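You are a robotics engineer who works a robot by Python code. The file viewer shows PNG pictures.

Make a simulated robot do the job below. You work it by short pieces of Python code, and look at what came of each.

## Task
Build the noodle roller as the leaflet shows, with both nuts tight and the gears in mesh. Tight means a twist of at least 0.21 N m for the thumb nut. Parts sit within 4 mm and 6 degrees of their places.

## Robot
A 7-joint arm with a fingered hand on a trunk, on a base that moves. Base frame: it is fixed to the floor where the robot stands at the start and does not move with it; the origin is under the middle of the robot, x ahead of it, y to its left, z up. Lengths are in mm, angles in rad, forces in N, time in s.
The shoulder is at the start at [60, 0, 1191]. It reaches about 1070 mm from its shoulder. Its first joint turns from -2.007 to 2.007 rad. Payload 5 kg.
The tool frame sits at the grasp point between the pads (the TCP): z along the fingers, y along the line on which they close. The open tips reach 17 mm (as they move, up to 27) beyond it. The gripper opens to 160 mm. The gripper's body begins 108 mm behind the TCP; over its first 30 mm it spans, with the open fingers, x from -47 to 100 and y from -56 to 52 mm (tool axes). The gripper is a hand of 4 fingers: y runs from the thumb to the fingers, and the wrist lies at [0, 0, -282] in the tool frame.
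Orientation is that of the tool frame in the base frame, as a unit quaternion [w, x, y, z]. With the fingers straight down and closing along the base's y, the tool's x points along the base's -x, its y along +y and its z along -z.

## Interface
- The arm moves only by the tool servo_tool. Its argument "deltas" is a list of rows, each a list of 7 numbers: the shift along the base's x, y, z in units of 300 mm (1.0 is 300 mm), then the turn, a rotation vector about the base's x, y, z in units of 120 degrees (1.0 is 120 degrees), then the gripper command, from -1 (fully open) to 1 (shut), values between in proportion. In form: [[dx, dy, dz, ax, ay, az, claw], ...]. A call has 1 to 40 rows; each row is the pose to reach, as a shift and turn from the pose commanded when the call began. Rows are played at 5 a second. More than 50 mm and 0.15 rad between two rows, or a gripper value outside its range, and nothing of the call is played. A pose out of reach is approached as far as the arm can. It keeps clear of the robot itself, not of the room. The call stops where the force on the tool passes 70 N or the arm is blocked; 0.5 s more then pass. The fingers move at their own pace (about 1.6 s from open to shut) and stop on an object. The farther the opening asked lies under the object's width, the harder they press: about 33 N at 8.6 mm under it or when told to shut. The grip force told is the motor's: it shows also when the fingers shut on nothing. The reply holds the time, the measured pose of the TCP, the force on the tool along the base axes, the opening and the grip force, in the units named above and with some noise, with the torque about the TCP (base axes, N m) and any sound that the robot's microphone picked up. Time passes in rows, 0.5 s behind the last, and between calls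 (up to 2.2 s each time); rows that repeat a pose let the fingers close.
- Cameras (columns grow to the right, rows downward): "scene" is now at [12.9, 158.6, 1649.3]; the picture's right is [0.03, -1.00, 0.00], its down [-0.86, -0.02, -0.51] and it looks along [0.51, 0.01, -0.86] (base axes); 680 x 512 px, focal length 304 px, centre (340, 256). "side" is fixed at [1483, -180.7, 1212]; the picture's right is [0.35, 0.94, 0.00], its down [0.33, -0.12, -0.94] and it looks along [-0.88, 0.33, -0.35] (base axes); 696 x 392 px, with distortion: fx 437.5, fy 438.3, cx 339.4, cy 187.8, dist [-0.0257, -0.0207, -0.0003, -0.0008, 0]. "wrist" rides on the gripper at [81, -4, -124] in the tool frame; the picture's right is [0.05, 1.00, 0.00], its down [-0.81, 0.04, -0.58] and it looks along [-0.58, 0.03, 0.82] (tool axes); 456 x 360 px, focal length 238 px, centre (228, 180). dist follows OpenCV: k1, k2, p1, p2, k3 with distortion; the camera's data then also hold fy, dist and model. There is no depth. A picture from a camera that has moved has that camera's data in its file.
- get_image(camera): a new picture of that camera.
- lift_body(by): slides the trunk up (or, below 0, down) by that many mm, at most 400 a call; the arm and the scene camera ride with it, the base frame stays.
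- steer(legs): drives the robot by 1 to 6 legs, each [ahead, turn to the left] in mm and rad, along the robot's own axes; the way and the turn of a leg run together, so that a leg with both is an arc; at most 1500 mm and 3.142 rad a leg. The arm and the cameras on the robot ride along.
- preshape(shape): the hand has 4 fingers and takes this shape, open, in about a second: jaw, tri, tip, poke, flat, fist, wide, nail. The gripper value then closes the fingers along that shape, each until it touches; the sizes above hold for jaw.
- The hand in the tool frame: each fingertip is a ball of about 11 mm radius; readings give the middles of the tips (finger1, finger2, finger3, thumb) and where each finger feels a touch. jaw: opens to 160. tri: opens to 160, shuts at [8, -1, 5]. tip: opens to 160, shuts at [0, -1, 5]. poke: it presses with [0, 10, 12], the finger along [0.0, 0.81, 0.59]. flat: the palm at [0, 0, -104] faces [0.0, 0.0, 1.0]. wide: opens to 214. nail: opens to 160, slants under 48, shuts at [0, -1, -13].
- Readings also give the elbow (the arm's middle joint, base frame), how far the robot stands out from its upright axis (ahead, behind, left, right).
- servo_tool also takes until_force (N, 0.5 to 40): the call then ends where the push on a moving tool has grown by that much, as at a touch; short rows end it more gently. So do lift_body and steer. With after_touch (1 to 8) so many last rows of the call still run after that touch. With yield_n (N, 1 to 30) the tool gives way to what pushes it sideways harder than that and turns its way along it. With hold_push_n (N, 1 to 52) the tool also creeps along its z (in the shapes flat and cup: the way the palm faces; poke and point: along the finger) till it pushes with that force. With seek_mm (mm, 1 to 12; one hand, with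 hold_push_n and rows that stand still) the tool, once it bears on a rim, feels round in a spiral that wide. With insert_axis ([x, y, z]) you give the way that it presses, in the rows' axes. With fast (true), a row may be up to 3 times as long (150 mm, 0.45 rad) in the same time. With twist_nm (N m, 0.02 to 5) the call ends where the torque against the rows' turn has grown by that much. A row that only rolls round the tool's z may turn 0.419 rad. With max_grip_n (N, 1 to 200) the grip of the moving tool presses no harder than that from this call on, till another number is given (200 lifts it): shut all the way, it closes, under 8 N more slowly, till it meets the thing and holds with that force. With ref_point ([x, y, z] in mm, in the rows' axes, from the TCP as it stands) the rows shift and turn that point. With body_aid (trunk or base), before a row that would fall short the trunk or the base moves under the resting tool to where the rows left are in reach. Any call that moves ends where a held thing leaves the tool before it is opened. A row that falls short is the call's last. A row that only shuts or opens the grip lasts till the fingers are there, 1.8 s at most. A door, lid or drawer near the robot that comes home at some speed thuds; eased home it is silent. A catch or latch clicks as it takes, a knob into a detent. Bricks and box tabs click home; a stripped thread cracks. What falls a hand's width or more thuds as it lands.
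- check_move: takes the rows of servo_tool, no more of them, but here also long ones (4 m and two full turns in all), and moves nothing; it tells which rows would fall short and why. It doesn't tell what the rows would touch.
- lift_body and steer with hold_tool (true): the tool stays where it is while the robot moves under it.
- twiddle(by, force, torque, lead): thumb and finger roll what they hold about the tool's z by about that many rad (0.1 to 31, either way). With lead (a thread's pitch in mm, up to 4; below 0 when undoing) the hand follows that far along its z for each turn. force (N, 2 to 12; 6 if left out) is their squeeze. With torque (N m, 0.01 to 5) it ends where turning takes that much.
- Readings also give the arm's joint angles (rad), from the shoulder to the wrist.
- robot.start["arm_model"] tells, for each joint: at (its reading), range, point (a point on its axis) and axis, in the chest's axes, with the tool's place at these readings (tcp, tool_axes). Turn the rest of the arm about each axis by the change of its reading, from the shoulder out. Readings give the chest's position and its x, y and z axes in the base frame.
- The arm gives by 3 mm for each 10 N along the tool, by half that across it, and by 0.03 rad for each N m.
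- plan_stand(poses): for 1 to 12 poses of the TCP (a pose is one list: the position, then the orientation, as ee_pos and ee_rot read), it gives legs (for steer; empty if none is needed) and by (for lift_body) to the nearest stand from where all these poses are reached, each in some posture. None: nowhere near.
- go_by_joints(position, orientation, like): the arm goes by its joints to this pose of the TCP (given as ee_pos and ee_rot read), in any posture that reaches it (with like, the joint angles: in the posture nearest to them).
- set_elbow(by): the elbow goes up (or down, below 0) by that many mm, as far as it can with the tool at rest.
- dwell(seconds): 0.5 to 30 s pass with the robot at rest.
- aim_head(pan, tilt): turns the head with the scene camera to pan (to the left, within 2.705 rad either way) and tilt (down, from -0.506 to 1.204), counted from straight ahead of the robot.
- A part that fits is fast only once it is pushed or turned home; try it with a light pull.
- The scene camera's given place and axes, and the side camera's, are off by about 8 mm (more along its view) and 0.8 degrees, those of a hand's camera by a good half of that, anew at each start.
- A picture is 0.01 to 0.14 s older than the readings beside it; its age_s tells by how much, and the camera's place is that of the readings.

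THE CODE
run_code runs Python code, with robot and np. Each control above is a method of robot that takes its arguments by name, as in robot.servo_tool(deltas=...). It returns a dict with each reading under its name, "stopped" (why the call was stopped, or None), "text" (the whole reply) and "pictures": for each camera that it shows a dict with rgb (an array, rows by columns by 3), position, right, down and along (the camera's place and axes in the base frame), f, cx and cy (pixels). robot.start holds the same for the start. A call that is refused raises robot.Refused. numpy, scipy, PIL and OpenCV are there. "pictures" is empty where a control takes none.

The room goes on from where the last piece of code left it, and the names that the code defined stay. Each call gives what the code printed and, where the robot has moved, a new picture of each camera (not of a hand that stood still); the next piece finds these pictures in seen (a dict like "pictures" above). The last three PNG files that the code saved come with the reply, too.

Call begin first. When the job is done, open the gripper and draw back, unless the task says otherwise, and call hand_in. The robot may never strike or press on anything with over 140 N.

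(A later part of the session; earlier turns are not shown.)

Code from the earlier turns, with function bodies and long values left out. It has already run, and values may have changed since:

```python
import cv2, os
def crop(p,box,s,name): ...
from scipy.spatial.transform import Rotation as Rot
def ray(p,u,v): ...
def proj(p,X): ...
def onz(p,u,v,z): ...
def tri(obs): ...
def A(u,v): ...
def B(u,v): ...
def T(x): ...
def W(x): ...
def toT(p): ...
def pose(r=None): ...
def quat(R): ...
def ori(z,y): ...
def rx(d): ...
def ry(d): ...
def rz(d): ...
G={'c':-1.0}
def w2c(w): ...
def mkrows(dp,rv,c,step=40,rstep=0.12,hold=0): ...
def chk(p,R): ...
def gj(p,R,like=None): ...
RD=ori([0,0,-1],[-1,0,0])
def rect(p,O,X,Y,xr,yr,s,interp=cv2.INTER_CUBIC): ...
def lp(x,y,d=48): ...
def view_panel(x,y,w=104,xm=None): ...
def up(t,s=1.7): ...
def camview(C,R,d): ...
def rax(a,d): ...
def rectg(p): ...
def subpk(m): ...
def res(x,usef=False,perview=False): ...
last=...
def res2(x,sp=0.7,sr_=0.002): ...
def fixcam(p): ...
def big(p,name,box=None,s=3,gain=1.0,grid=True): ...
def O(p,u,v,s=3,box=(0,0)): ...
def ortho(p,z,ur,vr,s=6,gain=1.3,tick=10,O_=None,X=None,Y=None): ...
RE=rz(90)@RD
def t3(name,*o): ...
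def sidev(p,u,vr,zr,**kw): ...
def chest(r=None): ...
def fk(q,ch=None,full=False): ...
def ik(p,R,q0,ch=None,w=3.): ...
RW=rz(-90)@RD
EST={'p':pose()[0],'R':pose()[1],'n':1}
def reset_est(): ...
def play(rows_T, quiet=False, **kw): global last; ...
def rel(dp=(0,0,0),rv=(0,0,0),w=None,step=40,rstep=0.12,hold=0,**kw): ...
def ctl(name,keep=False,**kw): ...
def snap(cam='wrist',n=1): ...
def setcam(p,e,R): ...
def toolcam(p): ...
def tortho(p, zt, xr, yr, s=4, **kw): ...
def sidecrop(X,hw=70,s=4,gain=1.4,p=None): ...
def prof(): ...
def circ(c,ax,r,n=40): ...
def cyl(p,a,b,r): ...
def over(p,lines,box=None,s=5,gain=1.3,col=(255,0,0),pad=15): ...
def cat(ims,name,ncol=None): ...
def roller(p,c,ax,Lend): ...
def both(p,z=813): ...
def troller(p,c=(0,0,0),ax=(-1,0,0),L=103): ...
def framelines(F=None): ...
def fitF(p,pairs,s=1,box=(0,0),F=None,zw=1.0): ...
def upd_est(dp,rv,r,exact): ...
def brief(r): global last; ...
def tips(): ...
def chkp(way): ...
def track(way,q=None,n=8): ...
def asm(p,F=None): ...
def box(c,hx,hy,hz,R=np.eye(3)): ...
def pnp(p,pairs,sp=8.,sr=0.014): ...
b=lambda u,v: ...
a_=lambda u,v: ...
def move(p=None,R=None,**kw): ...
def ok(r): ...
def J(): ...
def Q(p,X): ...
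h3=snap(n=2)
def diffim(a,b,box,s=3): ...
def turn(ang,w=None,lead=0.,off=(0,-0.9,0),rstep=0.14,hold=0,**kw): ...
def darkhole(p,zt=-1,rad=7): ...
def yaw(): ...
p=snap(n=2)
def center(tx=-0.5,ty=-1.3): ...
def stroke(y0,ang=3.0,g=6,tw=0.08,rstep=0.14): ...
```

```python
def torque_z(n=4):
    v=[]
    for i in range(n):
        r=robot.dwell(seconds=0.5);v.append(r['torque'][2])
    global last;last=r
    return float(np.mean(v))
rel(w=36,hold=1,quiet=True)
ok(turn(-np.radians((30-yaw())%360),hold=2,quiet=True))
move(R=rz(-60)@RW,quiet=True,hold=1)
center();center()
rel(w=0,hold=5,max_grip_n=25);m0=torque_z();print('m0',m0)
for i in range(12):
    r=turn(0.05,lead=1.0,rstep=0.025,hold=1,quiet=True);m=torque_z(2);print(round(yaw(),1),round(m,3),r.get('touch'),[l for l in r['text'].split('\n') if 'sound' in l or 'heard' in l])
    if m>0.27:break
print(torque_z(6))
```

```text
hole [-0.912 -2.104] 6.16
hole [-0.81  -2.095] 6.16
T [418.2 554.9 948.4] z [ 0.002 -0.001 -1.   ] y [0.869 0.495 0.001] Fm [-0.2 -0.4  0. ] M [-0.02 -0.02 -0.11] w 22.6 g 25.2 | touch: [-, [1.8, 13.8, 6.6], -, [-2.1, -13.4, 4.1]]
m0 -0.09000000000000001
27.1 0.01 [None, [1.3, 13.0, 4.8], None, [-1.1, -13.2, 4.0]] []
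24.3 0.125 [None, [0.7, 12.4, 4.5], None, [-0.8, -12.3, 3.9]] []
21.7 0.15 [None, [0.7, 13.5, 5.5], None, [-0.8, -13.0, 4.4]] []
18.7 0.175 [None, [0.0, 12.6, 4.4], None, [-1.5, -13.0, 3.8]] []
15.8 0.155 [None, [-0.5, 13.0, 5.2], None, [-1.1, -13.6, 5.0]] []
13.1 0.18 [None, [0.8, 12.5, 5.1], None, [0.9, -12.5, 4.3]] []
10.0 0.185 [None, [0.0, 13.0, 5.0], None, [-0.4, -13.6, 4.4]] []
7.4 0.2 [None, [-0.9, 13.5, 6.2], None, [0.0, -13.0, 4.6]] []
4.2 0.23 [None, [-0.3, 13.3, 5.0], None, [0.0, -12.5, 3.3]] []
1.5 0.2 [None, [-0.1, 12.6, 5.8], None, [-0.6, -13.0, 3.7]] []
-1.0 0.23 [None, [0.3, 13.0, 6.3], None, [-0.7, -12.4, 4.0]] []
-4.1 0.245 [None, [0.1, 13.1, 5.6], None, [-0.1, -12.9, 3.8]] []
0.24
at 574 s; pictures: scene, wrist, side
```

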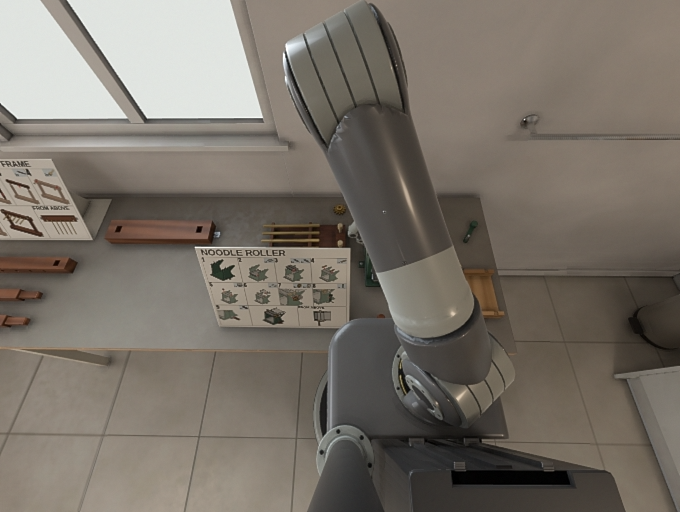

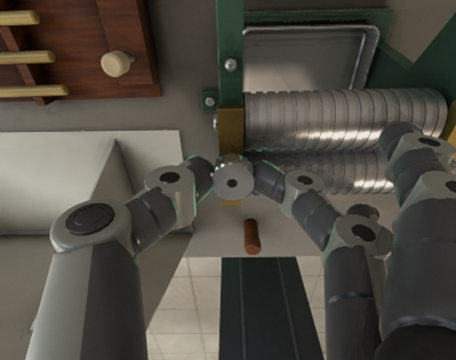

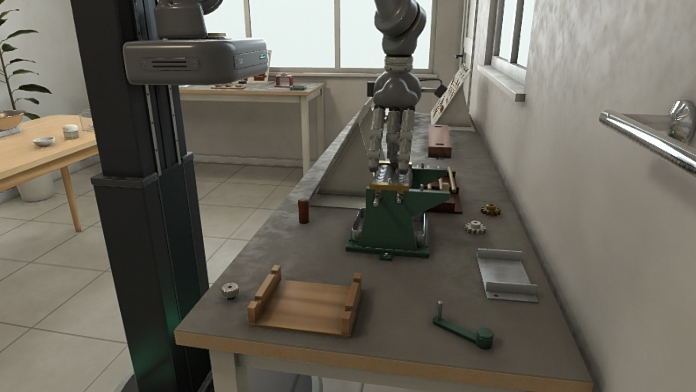

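```python
for i in range(8):
    r=turn(0.05,lead=1.0,rstep=0.025,hold=1,quiet=True);m=torque_z(4);print(round(yaw(),1),round(m,3),r.get('touch'),r['text'].split('\n')[-1][:80])
    if m>0.29:break
print(torque_z(6))
turn(-0.03,quiet=True)
r=rel(w=40,hold=3);print('zero',torque_z(5))
```

```text
-6.9 0.255 [None, [0.5, 12.6, 5.7], None, [0.7, -12.8, 4.1]] head pan, tilt: [0.0, 1.101]
-10.0 0.25 [None, [-0.3, 12.6, 5.9], None, [-0.1, -13.1, 3.8]] head pan, tilt: [0.0, 1.101]
-12.7 0.26 [None, [0.2, 13.0, 5.5], None, [0.2, -12.9, 3.6]] head pan, tilt: [0.0, 1.101]
-15.6 0.265 [None, [-0.1, 12.9, 6.6], None, [0.5, -13.4, 3.8]] head pan, tilt: [0.0, 1.101]
-18.4 0.278 [None, [-0.1, 12.9, 6.1], None, [0.4, -13.0, 3.5]] head pan, tilt: [0.0, 1.101]
-21.0 0.302 [None, [-0.1, 12.8, 5.5], None, [0.1, -13.5, 4.4]] head pan, tilt: [0.0, 1.101]
0.28833333333333333
T [418.5 554.9 947.5] z [ 0.003 -0.003 -1.   ] y [ 0.939 -0.344  0.004] Fm [-0.2 -0.1 -0.4] M [ 0.01  0.01 -0.02] w 39.8 g 0.0 | 
zero 0.005999999999999998
at 600 s; pictures: scene, wrist, side
```

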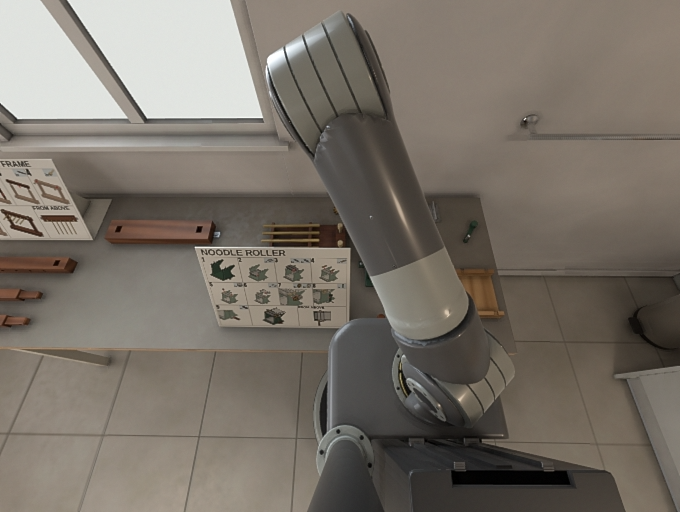

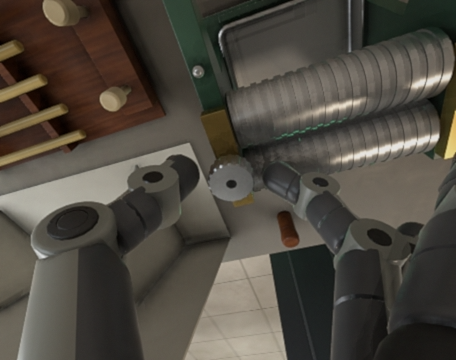

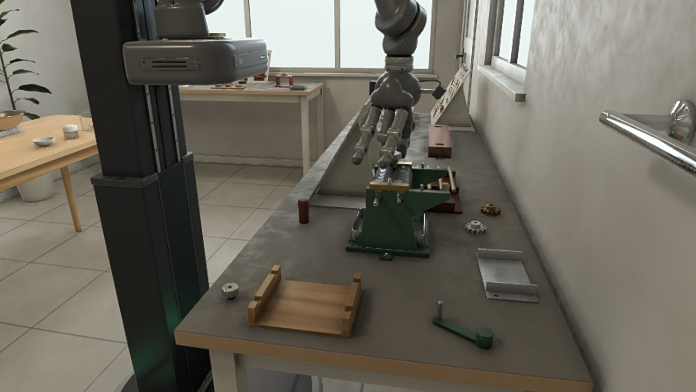

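```python
ok(rel([0,0,45],step=10,quiet=True))
ok(move([600,540,1000],RW,quiet=True));J()
print(chkp([([720,440,980],RD),([773,308,900],RD),([773,308,800],RD)]))
print(chkp([([720,440,980],RW),([773,308,900],RW),([773,308,800],RW)]))
track([([720,440,980],RD),([773,308,900],RD),([773,308,800],RD)])
```

```text
J [0.04, 0.487, -0.257, 2.246, 0.147, 0.513, -0.637] elbow [ 509.  361. 1621.] chest [ 494.   87. 1298.]
every row is in reach
every row is in reach
[ 0.81  0.48  0.15  2.35 -0.32  0.37 -2.11] 0.0 elbow [ 643.  300. 1623.]
[ 1.08  0.68  0.02  2.44 -0.41  0.03 -2.23] 0.0 elbow [ 733.  281. 1574.]
[ 0.98  1.   -0.07  2.31 -0.32 -0.2  -2.17] 0.0 elbow [ 780.  341. 1475.]
at 605 s; pictures: scene, wrist, side
```

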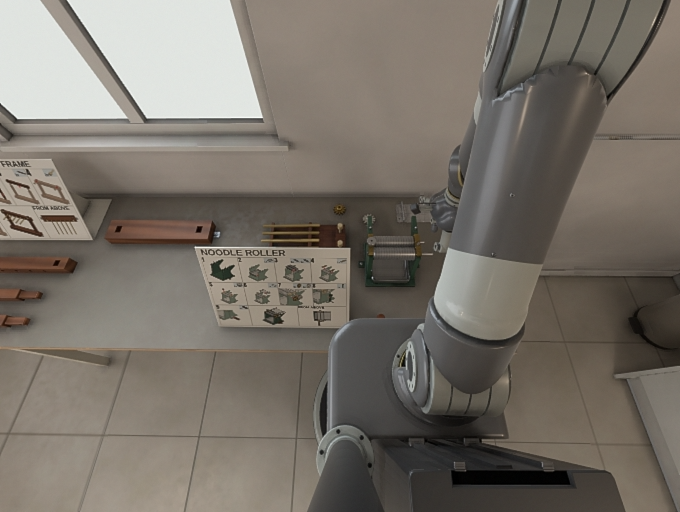

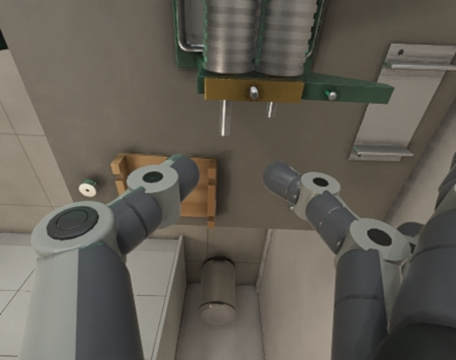

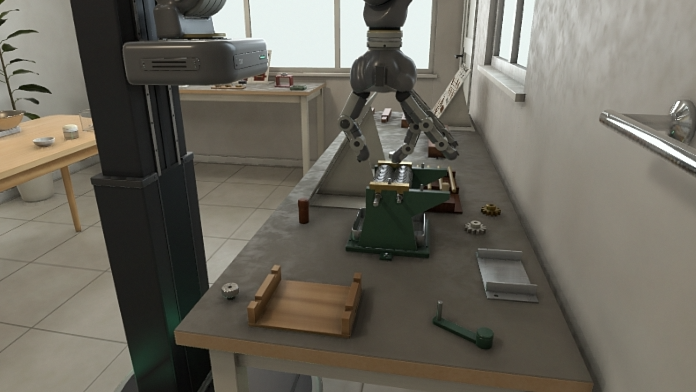

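```python
ok(move([740,430,980],RD,w=38,quiet=True));J()
ok(move([773,315,890],RD,step=25,quiet=True));J()
ok(move([773,322,835],RD,step=15,hold=3));k2=snap(n=3)
ok(move([773,308,825],RD,step=15,hold=3));k1=snap(n=3);J()
cat([ortho(p,801,(750,800),(283,333),s=14) for p in(k2,k1)],'a.png')
```

```text
J [0.881, 0.489, 0.168, 2.342, -0.342, 0.372, -2.152] elbow [ 656.  288. 1622.] chest [ 494.   87. 1298.]
J [1.049, 0.712, 0.003, 2.426, -0.428, 0.0, -2.175] elbow [ 735.  290. 1564.] chest [ 494.   87. 1298.]
T [773.4 321.9 834.7] z [ 0.005  0.004 -1.   ] y [-1.     0.001 -0.005] Fm [-0.3 -0.3 -0.1] M [ 0.03  0.02 -0.02] w 38.3 g 0.2 | 
T [773.4 307.9 825.5] z [ 0.004 -0.005 -1.   ] y [-1.     0.001 -0.004] Fm [-0.2 -0.3  0.2] M [-0.01  0.01  0.  ] w 38.3 g 0.0 | 
J [0.97, 0.918, -0.079, 2.351, -0.386, -0.159, -2.114] elbow [ 764.  334. 1502.] chest [ 494.   87. 1298.]
at 612 s; pictures: scene, wrist, side, a.png
```

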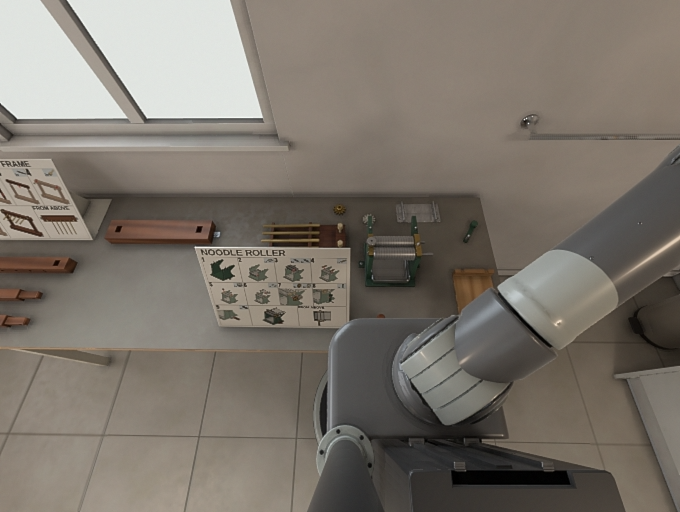

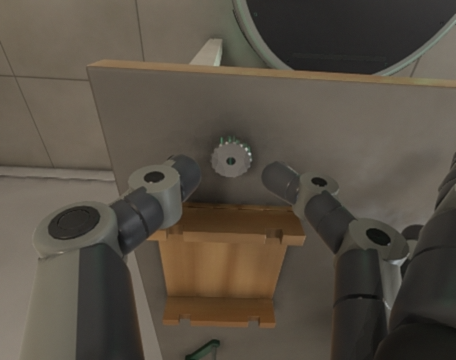

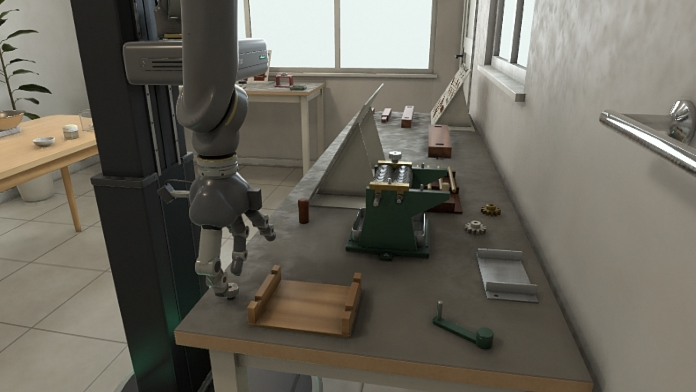

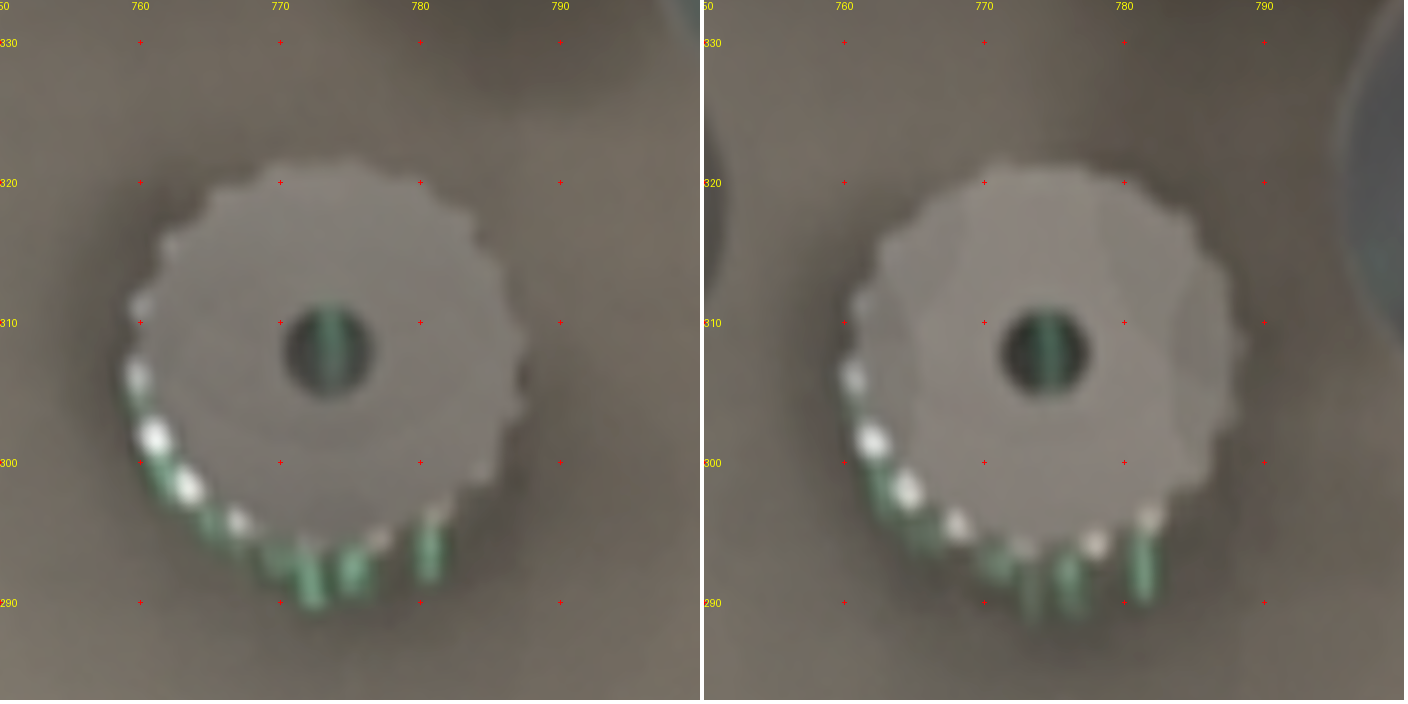

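```python
r=move([773.2,307.8,812],RD,step=6,hold=1,quiet=True)
r=move([773.2,307.8,800.0],RD,step=2,until_force=2.5);k1=snap()
r=rel(w=0,hold=4,max_grip_n=10);tips();k2=snap()
r=rel([0,0,10],step=3,hold=2);k3=snap(n=2)
print([darkhole(p) for p in (k1,k2,k3)])
cat([tortho(p,-1,(-25,25),(-25,25),s=12) for p in(k1,k2,k3)],'a.png')
```

```text
T [772.4 307.  800.1] z [ 0.002 -0.004 -1.   ] y [-1.     0.001 -0.003] F [0.9 0.2 0.8] M [-0.02 -0.    0.  ] w 38.3 g 0.0 | 
T [772.3 306.9 800.1] z [ 0.004 -0.005 -1.   ] y [-1.     0.001 -0.004] Fm [ 0.  0. -0.] M [0.01 0.02 0.01] w 23.4 g 10.0 | touch: [-, [0.2, 12.3, 6.2], -, [-0.3, -14.1, 4.2]]
tips [[31.0, 96.1, 2.8], [1.0, 21.2, 6.0], [-29.9, 99.4, 2.9], [-0.7, -22.8, 3.1]]
T [772.8 307.5 811. ] z [ 0.004 -0.005 -1.   ] y [-1.     0.001 -0.004] Fm [-0.2 -0.1 -0.3] M [0.03 0.02 0.  ] w 23.4 g 10.2 | touch: [-, [0.0, 12.7, 5.4], -, [-0.7, -12.5, 4.2]]
[(array([ 1.432, -0.407]), np.float64(6.252394173190522)), (array([ 0.639, -0.689]), np.float64(6.2746278015000705)), (array([ 0.646, -0.691]), np.float64(6.246027171362677))]
at 618 s; pictures: scene, wrist, side, a.png
```

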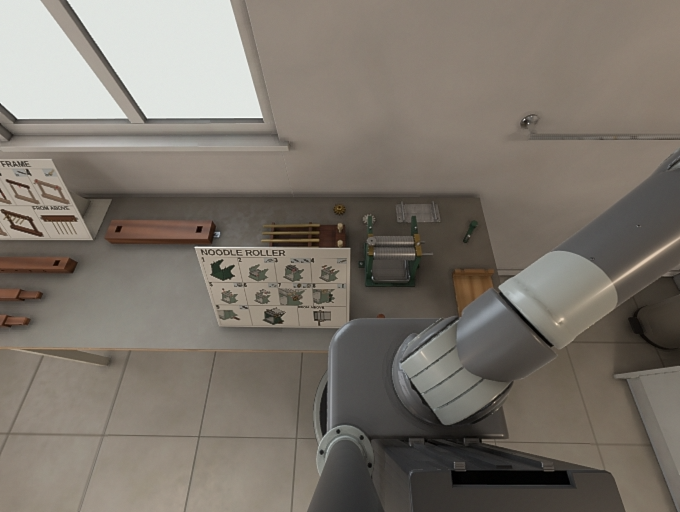

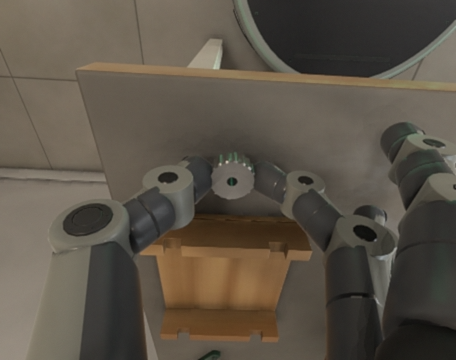

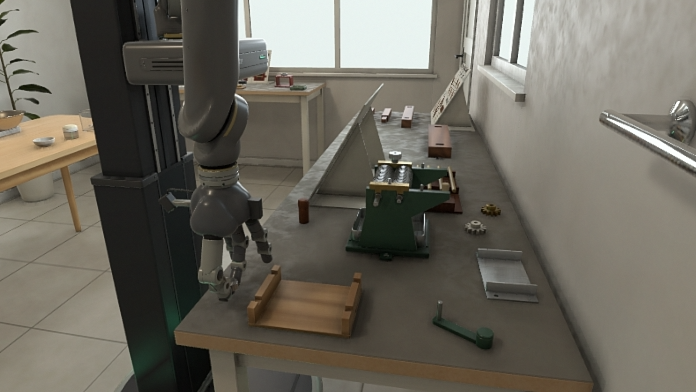

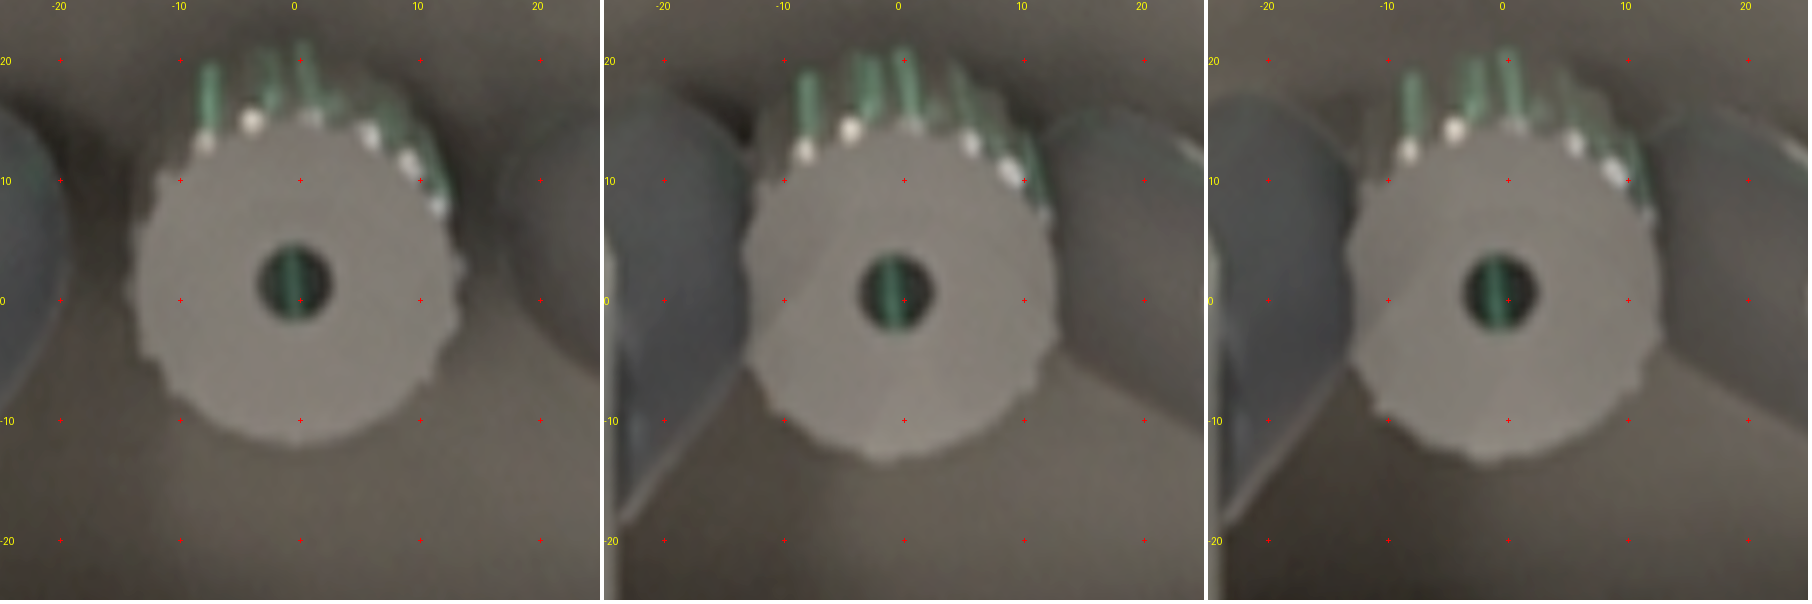

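```python
ok(move([773,315,890],RD,step=25,quiet=True))
ok(move([730,440,985],RD,step=25,quiet=True))
ok(move([640,550,985],RW,step=25,quiet=True));J()
ok(move([563.3+60,555.5,970],RW,step=15,hold=3));h0=snap(n=3)
ok(move([563.3+15,555.5,970],RW,step=15,hold=3));h1=snap(n=3)
print(darkhole(h1))
cat([ortho(p,940,(546,581),(538,573),s=18,tick=5) for p in(h0,h1)],'a.png')
```

```text
J [0.159, 0.55, -0.222, 2.183, 0.145, 0.499, -0.709] elbow [ 539.  377. 1606.] chest [ 494.   87. 1298.]
T [624.1 556.2 969.8] z [ 0.001  0.002 -1.   ] y [0.    1.    0.002] Fm [-0.3  0.2 -0.8] M [ 0.02  0.01 -0.01] w 23.4 g 10.2 | touch: [-, [-0.4, 12.6, 6.4], -, [-0.2, -12.6, 4.0]]
T [577.2 556.1 969.3] z [ 0.001  0.002 -1.   ] y [-0.004  1.     0.002] Fm [-0.  -0.  -0.3] M [ 0.    0.01 -0.01] w 23.4 g 9.8 | touch: [-, [-0.1, 13.2, 6.3], -, [0.0, -12.7, 4.1]]
(array([ 0.636, -0.767]), np.float64(6.234869272903437))
at 627 s; pictures: scene, wrist, side, a.png
```

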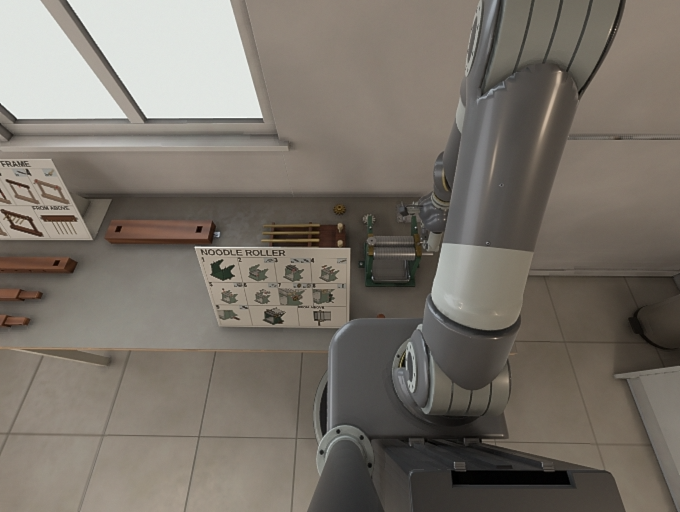

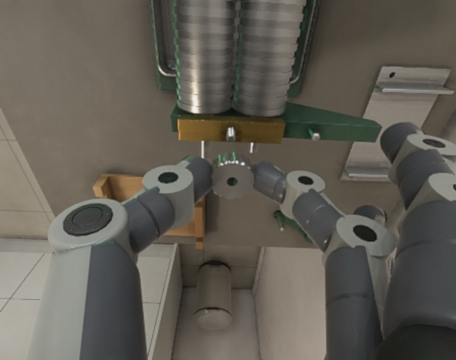

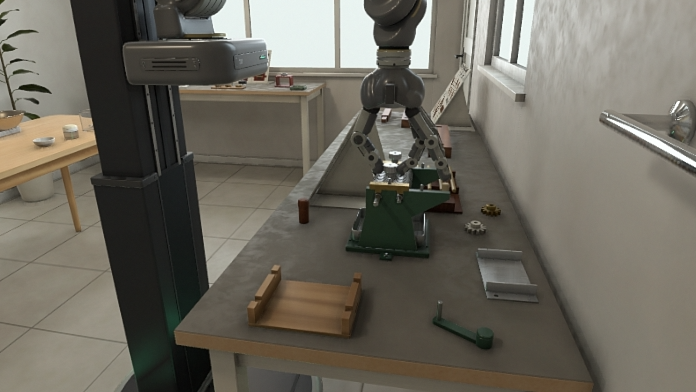

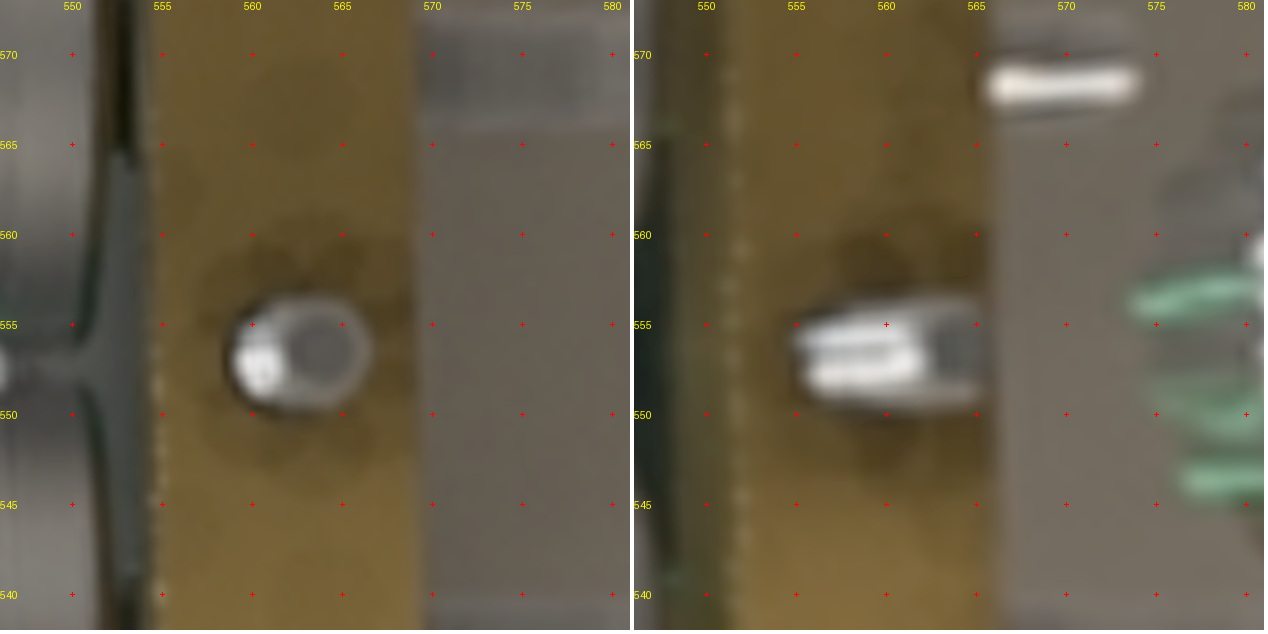

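```python
ok(move([564.5,554.5,968],RW,step=8,hold=2))
r=rel([0,0,-17],step=0.7,until_force=2.5);tips();h2=snap(n=2)
r=ctl('dwell',keep=True,seconds=0.6);print(darkhole(h2))
cat([tortho(h2,-1,(-25,35),(-25,25),s=12),sidecrop(np.array([563,555,945]),hw=30,s=12)],'a.png')
```

```text
T [563.9 555.4 969.1] z [ 0.001  0.002 -1.   ] y [-0.004  1.     0.002] Fm [ 0.  -0.  -0.7] M [ 0.01 -0.    0.01] w 23.4 g 9.6 | touch: [-, [0.0, 13.3, 6.3], -, [-0.2, -12.9, 4.4]]
T [563.7 554.8 953.3] z [ 0.002  0.001 -1.   ] y [0.    1.    0.001] F [-0.  -0.7 -2.4] M [0.03 0.02 0.01] w 23.3 g 10.1 | touch: [-, [-0.2, 13.2, 6.6], -, [-0.8, -12.6, 4.2]] / stopped in row 24: force
tips [[30.3, 94.8, 3.3], [1.0, 21.2, 6.0], [-30.3, 98.8, 2.6], [-0.2, -22.9, 3.9]]
T [563.7 554.8 953.3] z [ 0.001  0.002 -1.   ] y [-0.004  1.     0.002] Fm [ 0.8 -0.1 -2.5] M [ 0.03 -0.02 -0.01] w 23.3 g 10.2 | touch: [-, [-0.1, 12.8, 5.3], -, [-0.2, -13.7, 3.9]]
(array([ 0.636, -0.95 ]), np.float64(6.123796491232203))
at 634 s; pictures: scene, wrist, side, a.png
```

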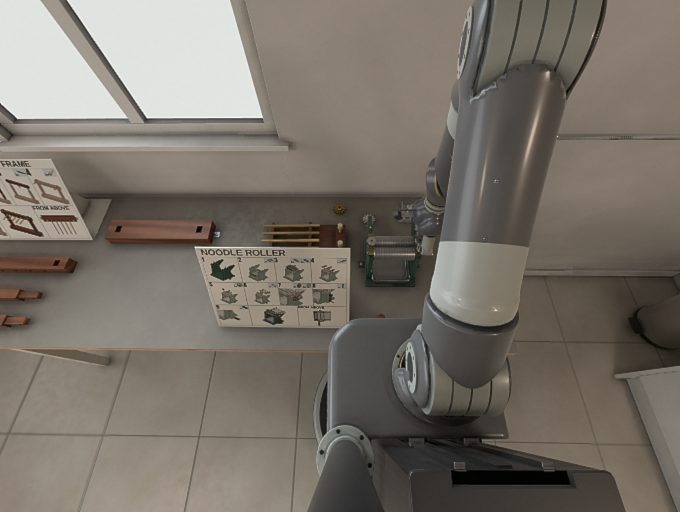

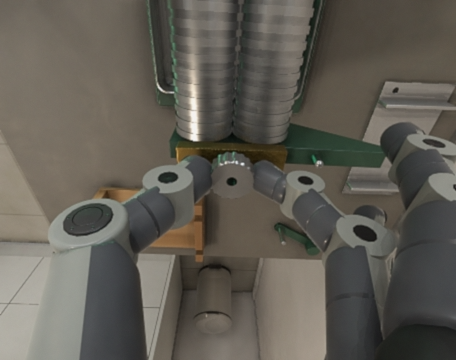

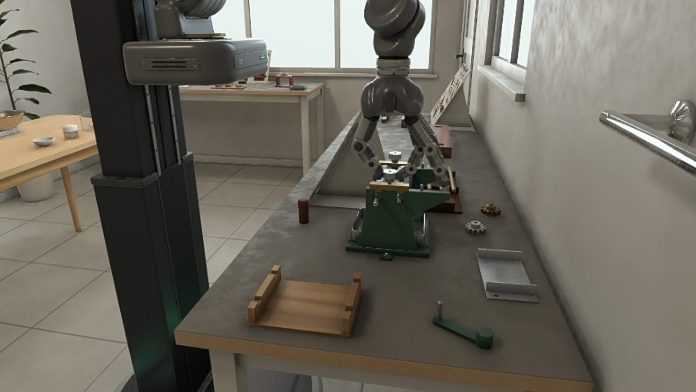

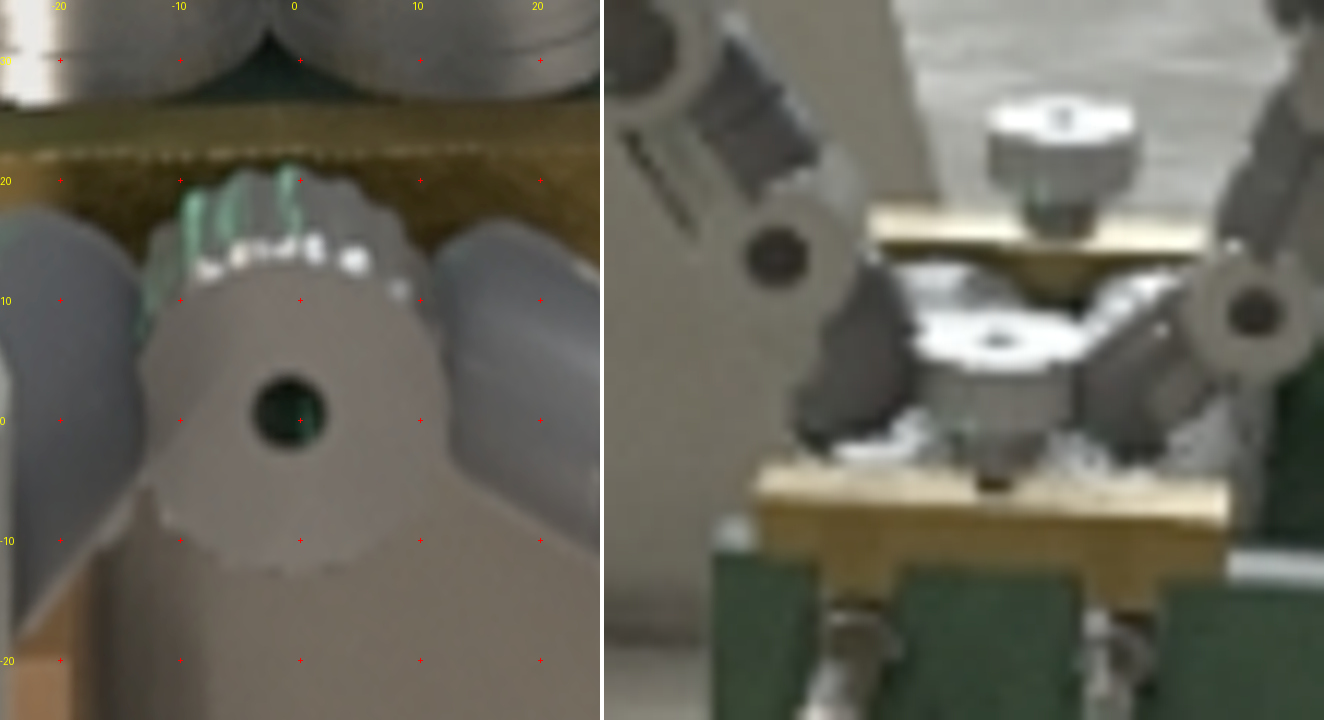

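```python
rel([0.2,0,-0.6],hold=2)
r=turn(3.0,lead=1.0,twist_nm=0.1,hold=2,off=(0,-0.5,0));print(yaw());J()
def stroke(y0,ang=3.0,g=6,tw=0.08,rstep=0.14):
    rel(w=36,hold=1,quiet=True)
    back=np.radians((y0-yaw())%360)
    assert back<3.4,back
    if back>0.02: ok(turn(-back,hold=2,quiet=True,off=(0,-0.5,0)))
    move(R=rz(y0-90)@RW,hold=1,quiet=True)
    center(tx=0.,ty=-1.)
    rel(w=0,hold=4,max_grip_n=g,quiet=True)
    r=turn(ang,lead=1.0,twist_nm=tw,hold=2,rstep=rstep,off=(0,-0.5,0));print('yaw',round(yaw(),1))
    return r
if not r['stopped']:
  for i in range(11):
    r=stroke(88)
    if r['stopped']:break
sidecrop(np.array([563,555,945]),hw=30,s=12).save('a.png')
```

```text
T [563.7 554.8 953.1] z [ 0.001  0.002 -1.   ] y [-0.004  1.     0.002] Fm [ 0.6 -0.7  0. ] M [-0.   -0.01 -0.02] w 23.3 g 9.7 | touch: [-, [-0.3, 13.3, 6.3], -, [0.1, -12.8, 3.9]]
T [562.9 554.2 952.1] z [-0.001  0.004 -1.   ] y [ 0.135 -0.991 -0.004] Fm [-3.6 -0.9 -0.4] M [ 0.    0.01 -0.02] w 22.7 g 10.1 | touch: [-, [-0.2, 11.9, 5.9], -, [-0.3, -14.0, 3.3]]
-82.21689403381248
J [-0.592, 0.852, -0.874, 2.22, 0.988, 0.782, 1.639] elbow [ 345.  416. 1535.] chest [ 495.   85. 1298.]
hole [ 0.888 -0.949] 6.16
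T [562.9 554.7 952.3] z [-0.003  0.001 -1.   ] y [ 0.111 -0.994 -0.002] Fm [-2.1  0.4  0.3] M [-0.03  0.03  0.02] w 22.8 g 6.3 | touch: [-, [-2.2, 13.1, 5.3], -, [2.1, -13.7, 4.1]]
yaw -83.6
hole [-0.862 -0.88 ] 6.15
T [563.3 553.6 950.6] z [-0.001  0.004 -1.   ] y [ 0.103 -0.995 -0.004] Fm [-3.1 -0.8 -0. ] M [-0.05  0.01  0.03] w 23.9 g 5.7 | touch: [-, [-1.3, 14.4, 6.3], -, [1.2, -14.4, 3.8]]
yaw -84.1
hole [-0.22  -1.221] 6.16
T [564.1 553.7 950.7] z [-0.003  0.001 -1.   ] y [ 0.107 -0.994 -0.002] Fm [-2.6 -0.6 -0.1] M [-0.05 -0.02  0.  ] w 22.1 g 6.3 | touch: [-, [0.5, 12.7, 5.8], -, [0.0, -13.1, 4.4]]
yaw -83.9
hole [ 0.322 -0.422] 6.18
T [564.9 554.  950.5] z [-0.004 -0.001 -1.   ] y [ 0.103 -0.995  0.001] Fm [-3.1 -1.  -0.1] M [ 0.01 -0.    0.02] w 21.5 g 6.5 | touch: [-, [-1.1, 12.8, 6.3], -, [0.8, -14.5, 3.5]]
yaw -84.1
hole [-0.353 -1.937] 6.16
T [563.  554.6 949.2] z [-0.     0.006 -1.   ] y [ 0.105 -0.994 -0.006] Fm [-3.  -0.2  0.3] M [-0.03 -0.02 -0.02] w 22.0 g 6.3 | touch: [-, [-1.3, 12.6, 6.4], -, [2.1, -13.6, 4.2]]
yaw -84.0
hole [ 0.468 -0.733] 6.11
T [563.1 554.1 948.7] z [ 0.006  0.006 -1.   ] y [ 0.099 -0.995 -0.006] Fm [-3.  -0.7  0.4] M [-0.01  0.02  0.05] w 21.4 g 6.4 | touch: [-, [1.0, 13.4, 7.0], -, [-0.6, -14.1, 4.6]]
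yaw -84.3
hole [-0.568 -1.299] 6.07
T [564.1 553.2 948.8] z [ 0.003  0.003 -1.   ] y [ 0.101 -0.995 -0.003] Fm [-2.6  0.7 -0.2] M [-0.01  0.03  0.01] w 24.1 g 6.2 | touch: [-, [-0.3, 11.6, 5.7], -, [0.4, -14.1, 4.8]]
yaw -84.2
hole [ 0.759 -0.772] 6.07
T [564.2 554.1 948.8] z [ 0.002  0.007 -1.   ] y [ 0.117 -0.993 -0.007] F [-2.7  0.1 -0.3] M [-0.03 -0.02  0.16] w 23.1 g 5.8 | touch: [-, [-2.5, 12.3, 5.3], -, [2.1, -13.9, 4.5]] / stopped in row 23: the torque grew by the amount asked; the commanded pose is now the measured one
yaw -83.3
at 756 s; pictures: scene, wrist, side, a.png
```

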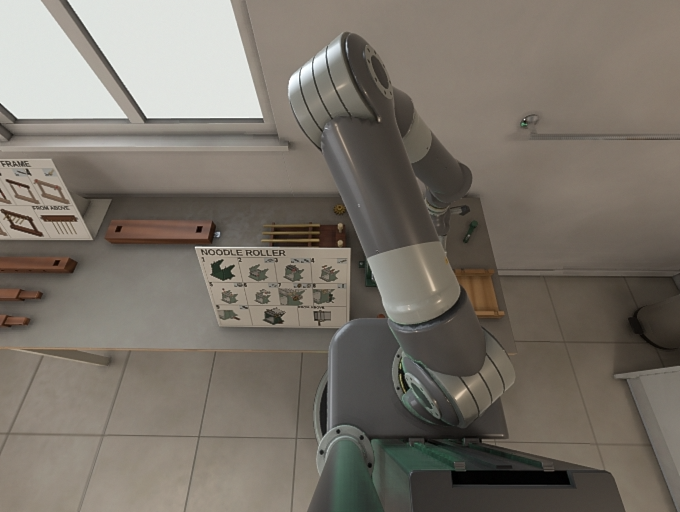

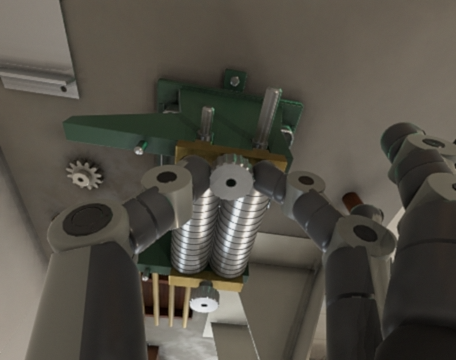

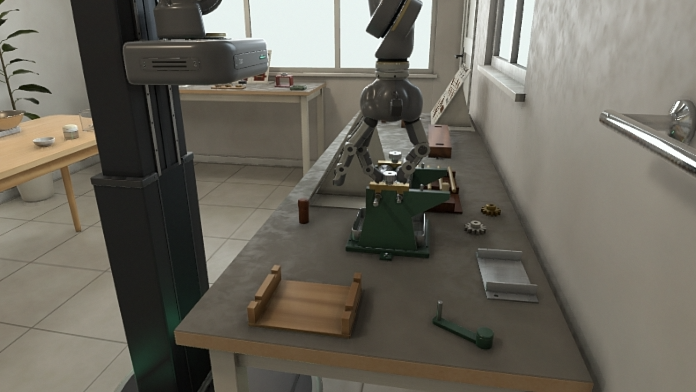

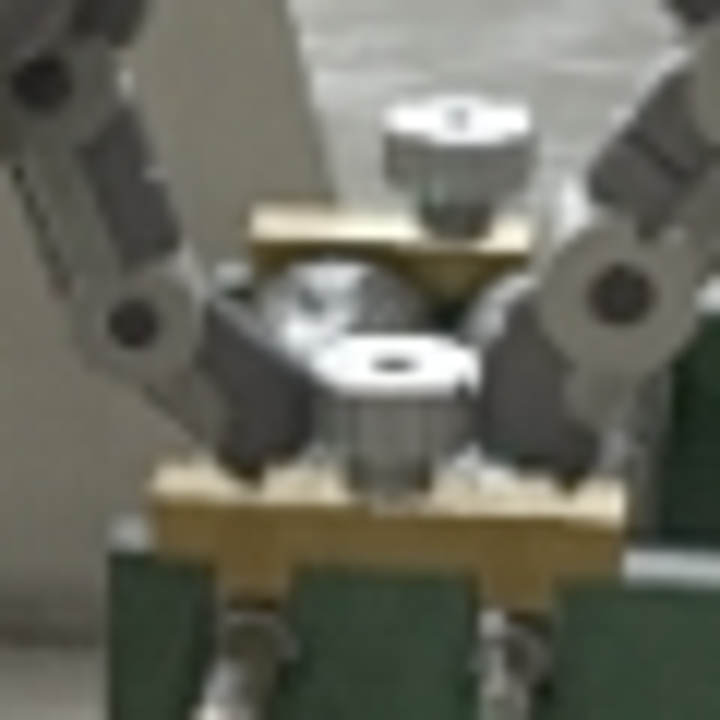

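```python
rel(w=36,hold=1,quiet=True)
ok(turn(-np.radians((35-yaw())%360),hold=2,quiet=True,off=(0,-.5,0)))
move(R=rz(-55)@RW,quiet=True,hold=1)
center(tx=-0.2,ty=-1.)
rel(w=0,hold=5,max_grip_n=25);m0=torque_z();print('m0',m0)
ms=[]
for i in range(26):
    r=turn(0.05,lead=1.0,rstep=0.025,hold=1,quiet=True,off=(0,-.5,0));m=torque_z(3);ms.append(m);print(round(yaw(),1),round(m,3),r.get('touch'),r['text'].split('\n')[-1][:30])
    if len(ms)>1 and np.mean(ms[-2:])>0.283:break
print(torque_z(6),T(last['mean force']))
```

```text
hole [-0.326 -1.711] 5.95
T [564.3 553.3 947.9] z [-0.    -0.002 -1.   ] y [ 0.821  0.571 -0.001] Fm [ 0.1 -0.5  0.2] M [ 0.04 -0.01 -0.11] w 23.1 g 24.9 | touch: [-, [2.0, 14.4, 6.1], -, [-1.0, -13.9, 4.2]]
m0 -0.10999999999999999
32.2 -0.017 [None, [2.0, 13.3, 5.9], None, [-1.6, -14.0, 3.9]] head pan, tilt: [0.0, 1.101]
29.6 0.057 [None, [1.2, 12.9, 4.6], None, [-2.0, -14.2, 3.7]] head pan, tilt: [0.0, 1.101]
26.8 0.137 [None, [0.5, 13.5, 5.1], None, [-1.7, -13.2, 3.8]] head pan, tilt: [0.0, 1.101]
23.9 0.16 [None, [0.7, 12.9, 4.9], None, [-0.9, -13.3, 4.8]] head pan, tilt: [0.0, 1.101]
21.1 0.177 [None, [1.3, 12.6, 4.7], None, [-0.4, -12.6, 3.8]] head pan, tilt: [0.0, 1.101]
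18.3 0.203 [None, [-0.6, 12.3, 5.4], None, [-0.6, -13.5, 3.9]] head pan, tilt: [0.0, 1.101]
15.4 0.2 [None, [0.6, 13.8, 4.5], None, [-0.6, -13.4, 3.8]] head pan, tilt: [0.0, 1.101]
12.5 0.207 [None, [-0.4, 12.8, 4.7], None, [-0.6, -12.9, 4.1]] head pan, tilt: [0.0, 1.101]
9.7 0.197 [None, [0.5, 13.1, 4.9], None, [-0.1, -12.7, 4.1]] head pan, tilt: [0.0, 1.101]
6.9 0.213 [None, [-0.2, 12.9, 5.0], None, [-0.3, -13.5, 3.7]] head pan, tilt: [0.0, 1.101]
4.3 0.2 [None, [0.0, 13.1, 5.1], None, [0.2, -12.8, 3.8]] head pan, tilt: [0.0, 1.101]
1.3 0.24 [None, [0.1, 13.2, 4.6], None, [-0.1, -13.2, 3.4]] head pan, tilt: [0.0, 1.101]
-1.8 0.227 [None, [-0.6, 13.0, 5.7], None, [0.6, -13.1, 4.1]] head pan, tilt: [0.0, 1.101]
-4.7 0.257 [None, [-0.7, 12.7, 4.6], None, [0.7, -12.6, 4.0]] head pan, tilt: [0.0, 1.101]
-7.5 0.253 [None, [0.4, 12.4, 5.1], None, [-0.3, -12.4, 4.0]] head pan, tilt: [0.0, 1.101]
-10.2 0.253 [None, [0.9, 13.8, 5.1], None, [-0.1, -13.0, 4.2]] head pan, tilt: [0.0, 1.101]
-13.0 0.277 [None, [0.3, 13.3, 5.3], None, [0.4, -13.4, 4.1]] head pan, tilt: [0.0, 1.101]
-15.9 0.28 [None, [0.5, 13.4, 5.2], None, [1.7, -13.2, 4.5]] head pan, tilt: [0.0, 1.101]
-18.8 0.273 [None, [-1.0, 13.2, 5.0], None, [0.1, -12.8, 4.0]] head pan, tilt: [0.0, 1.101]
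-21.7 0.307 [None, [-0.5, 12.6, 4.2], None, [1.3, -12.9, 4.2]] head pan, tilt: [0.0, 1.101]
0.30833333333333335 [-0.073 -1.06  -0.09 ]
at 816 s; pictures: scene, wrist, side
```

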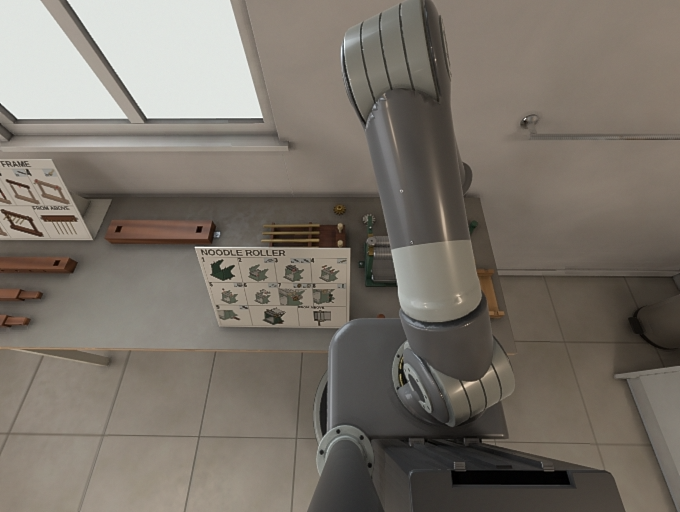

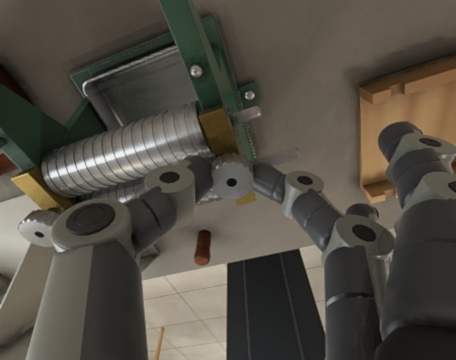

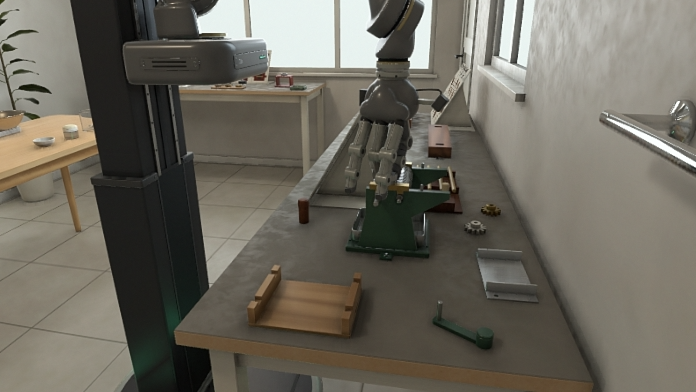

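```python
turn(-0.03,quiet=True)
r=rel(w=40,hold=3);print('zero',torque_z(4))
ok(rel([0,0,50],step=10,quiet=True))
ok(move([600,620,1010],RW,quiet=True));ok(move([620,700,1000],RD,quiet=True));J()
ctl('preshape',keep=True,shape='jaw');G['c']=-1
Rp=rz(1.2)@RD
ok(move([620,785,960],Rp,w=140,quiet=True))
ok(move([618,789,850],Rp,step=15,hold=3));m0=snap(n=3);J()
ortho(m0,782,(520,720),(720,840),s=8,gain=1.0).save('a.png')
ortho(m0,800,(520,720),(720,840),s=8,gain=1.0).save('b.png')
```

```text
T [562.9 555.8 947.5] z [ 0.004  0.002 -1.   ] y [ 0.936 -0.352  0.003] Fm [ 0.1 -0.2 -0.3] M [-0.01  0.   -0.04] w 40.2 g 0.1 | 
zero -0.0075
J [0.29, 0.73, 0.072, 1.723, -0.293, 0.806, -1.937] elbow [ 569.  423. 1563.] chest [ 495.   86. 1298.]
T [ 621.4  698.8 1001.2] z [ 0.005 -0.003 -1.   ] y [-1.     0.006 -0.005] F [ 0.2  0.3 -0.4] M [ 0.01 -0.03 -0.01] w 159.7 g 0.0 | 
T [617.7 788.9 849.9] z [ 0.003  0.001 -1.   ] y [-1.    -0.019 -0.003] Fm [ 0.5  0.1 -0.3] M [-0.04  0.01  0.03] w 138.9 g 0.0 | 
J [0.244, 1.18, 0.068, 1.272, -0.311, 0.803, -1.929] elbow [ 579.  508. 1408.] chest [ 495.   87. 1298.]
at 834 s; pictures: scene, wrist, side, a.png, b.png
```

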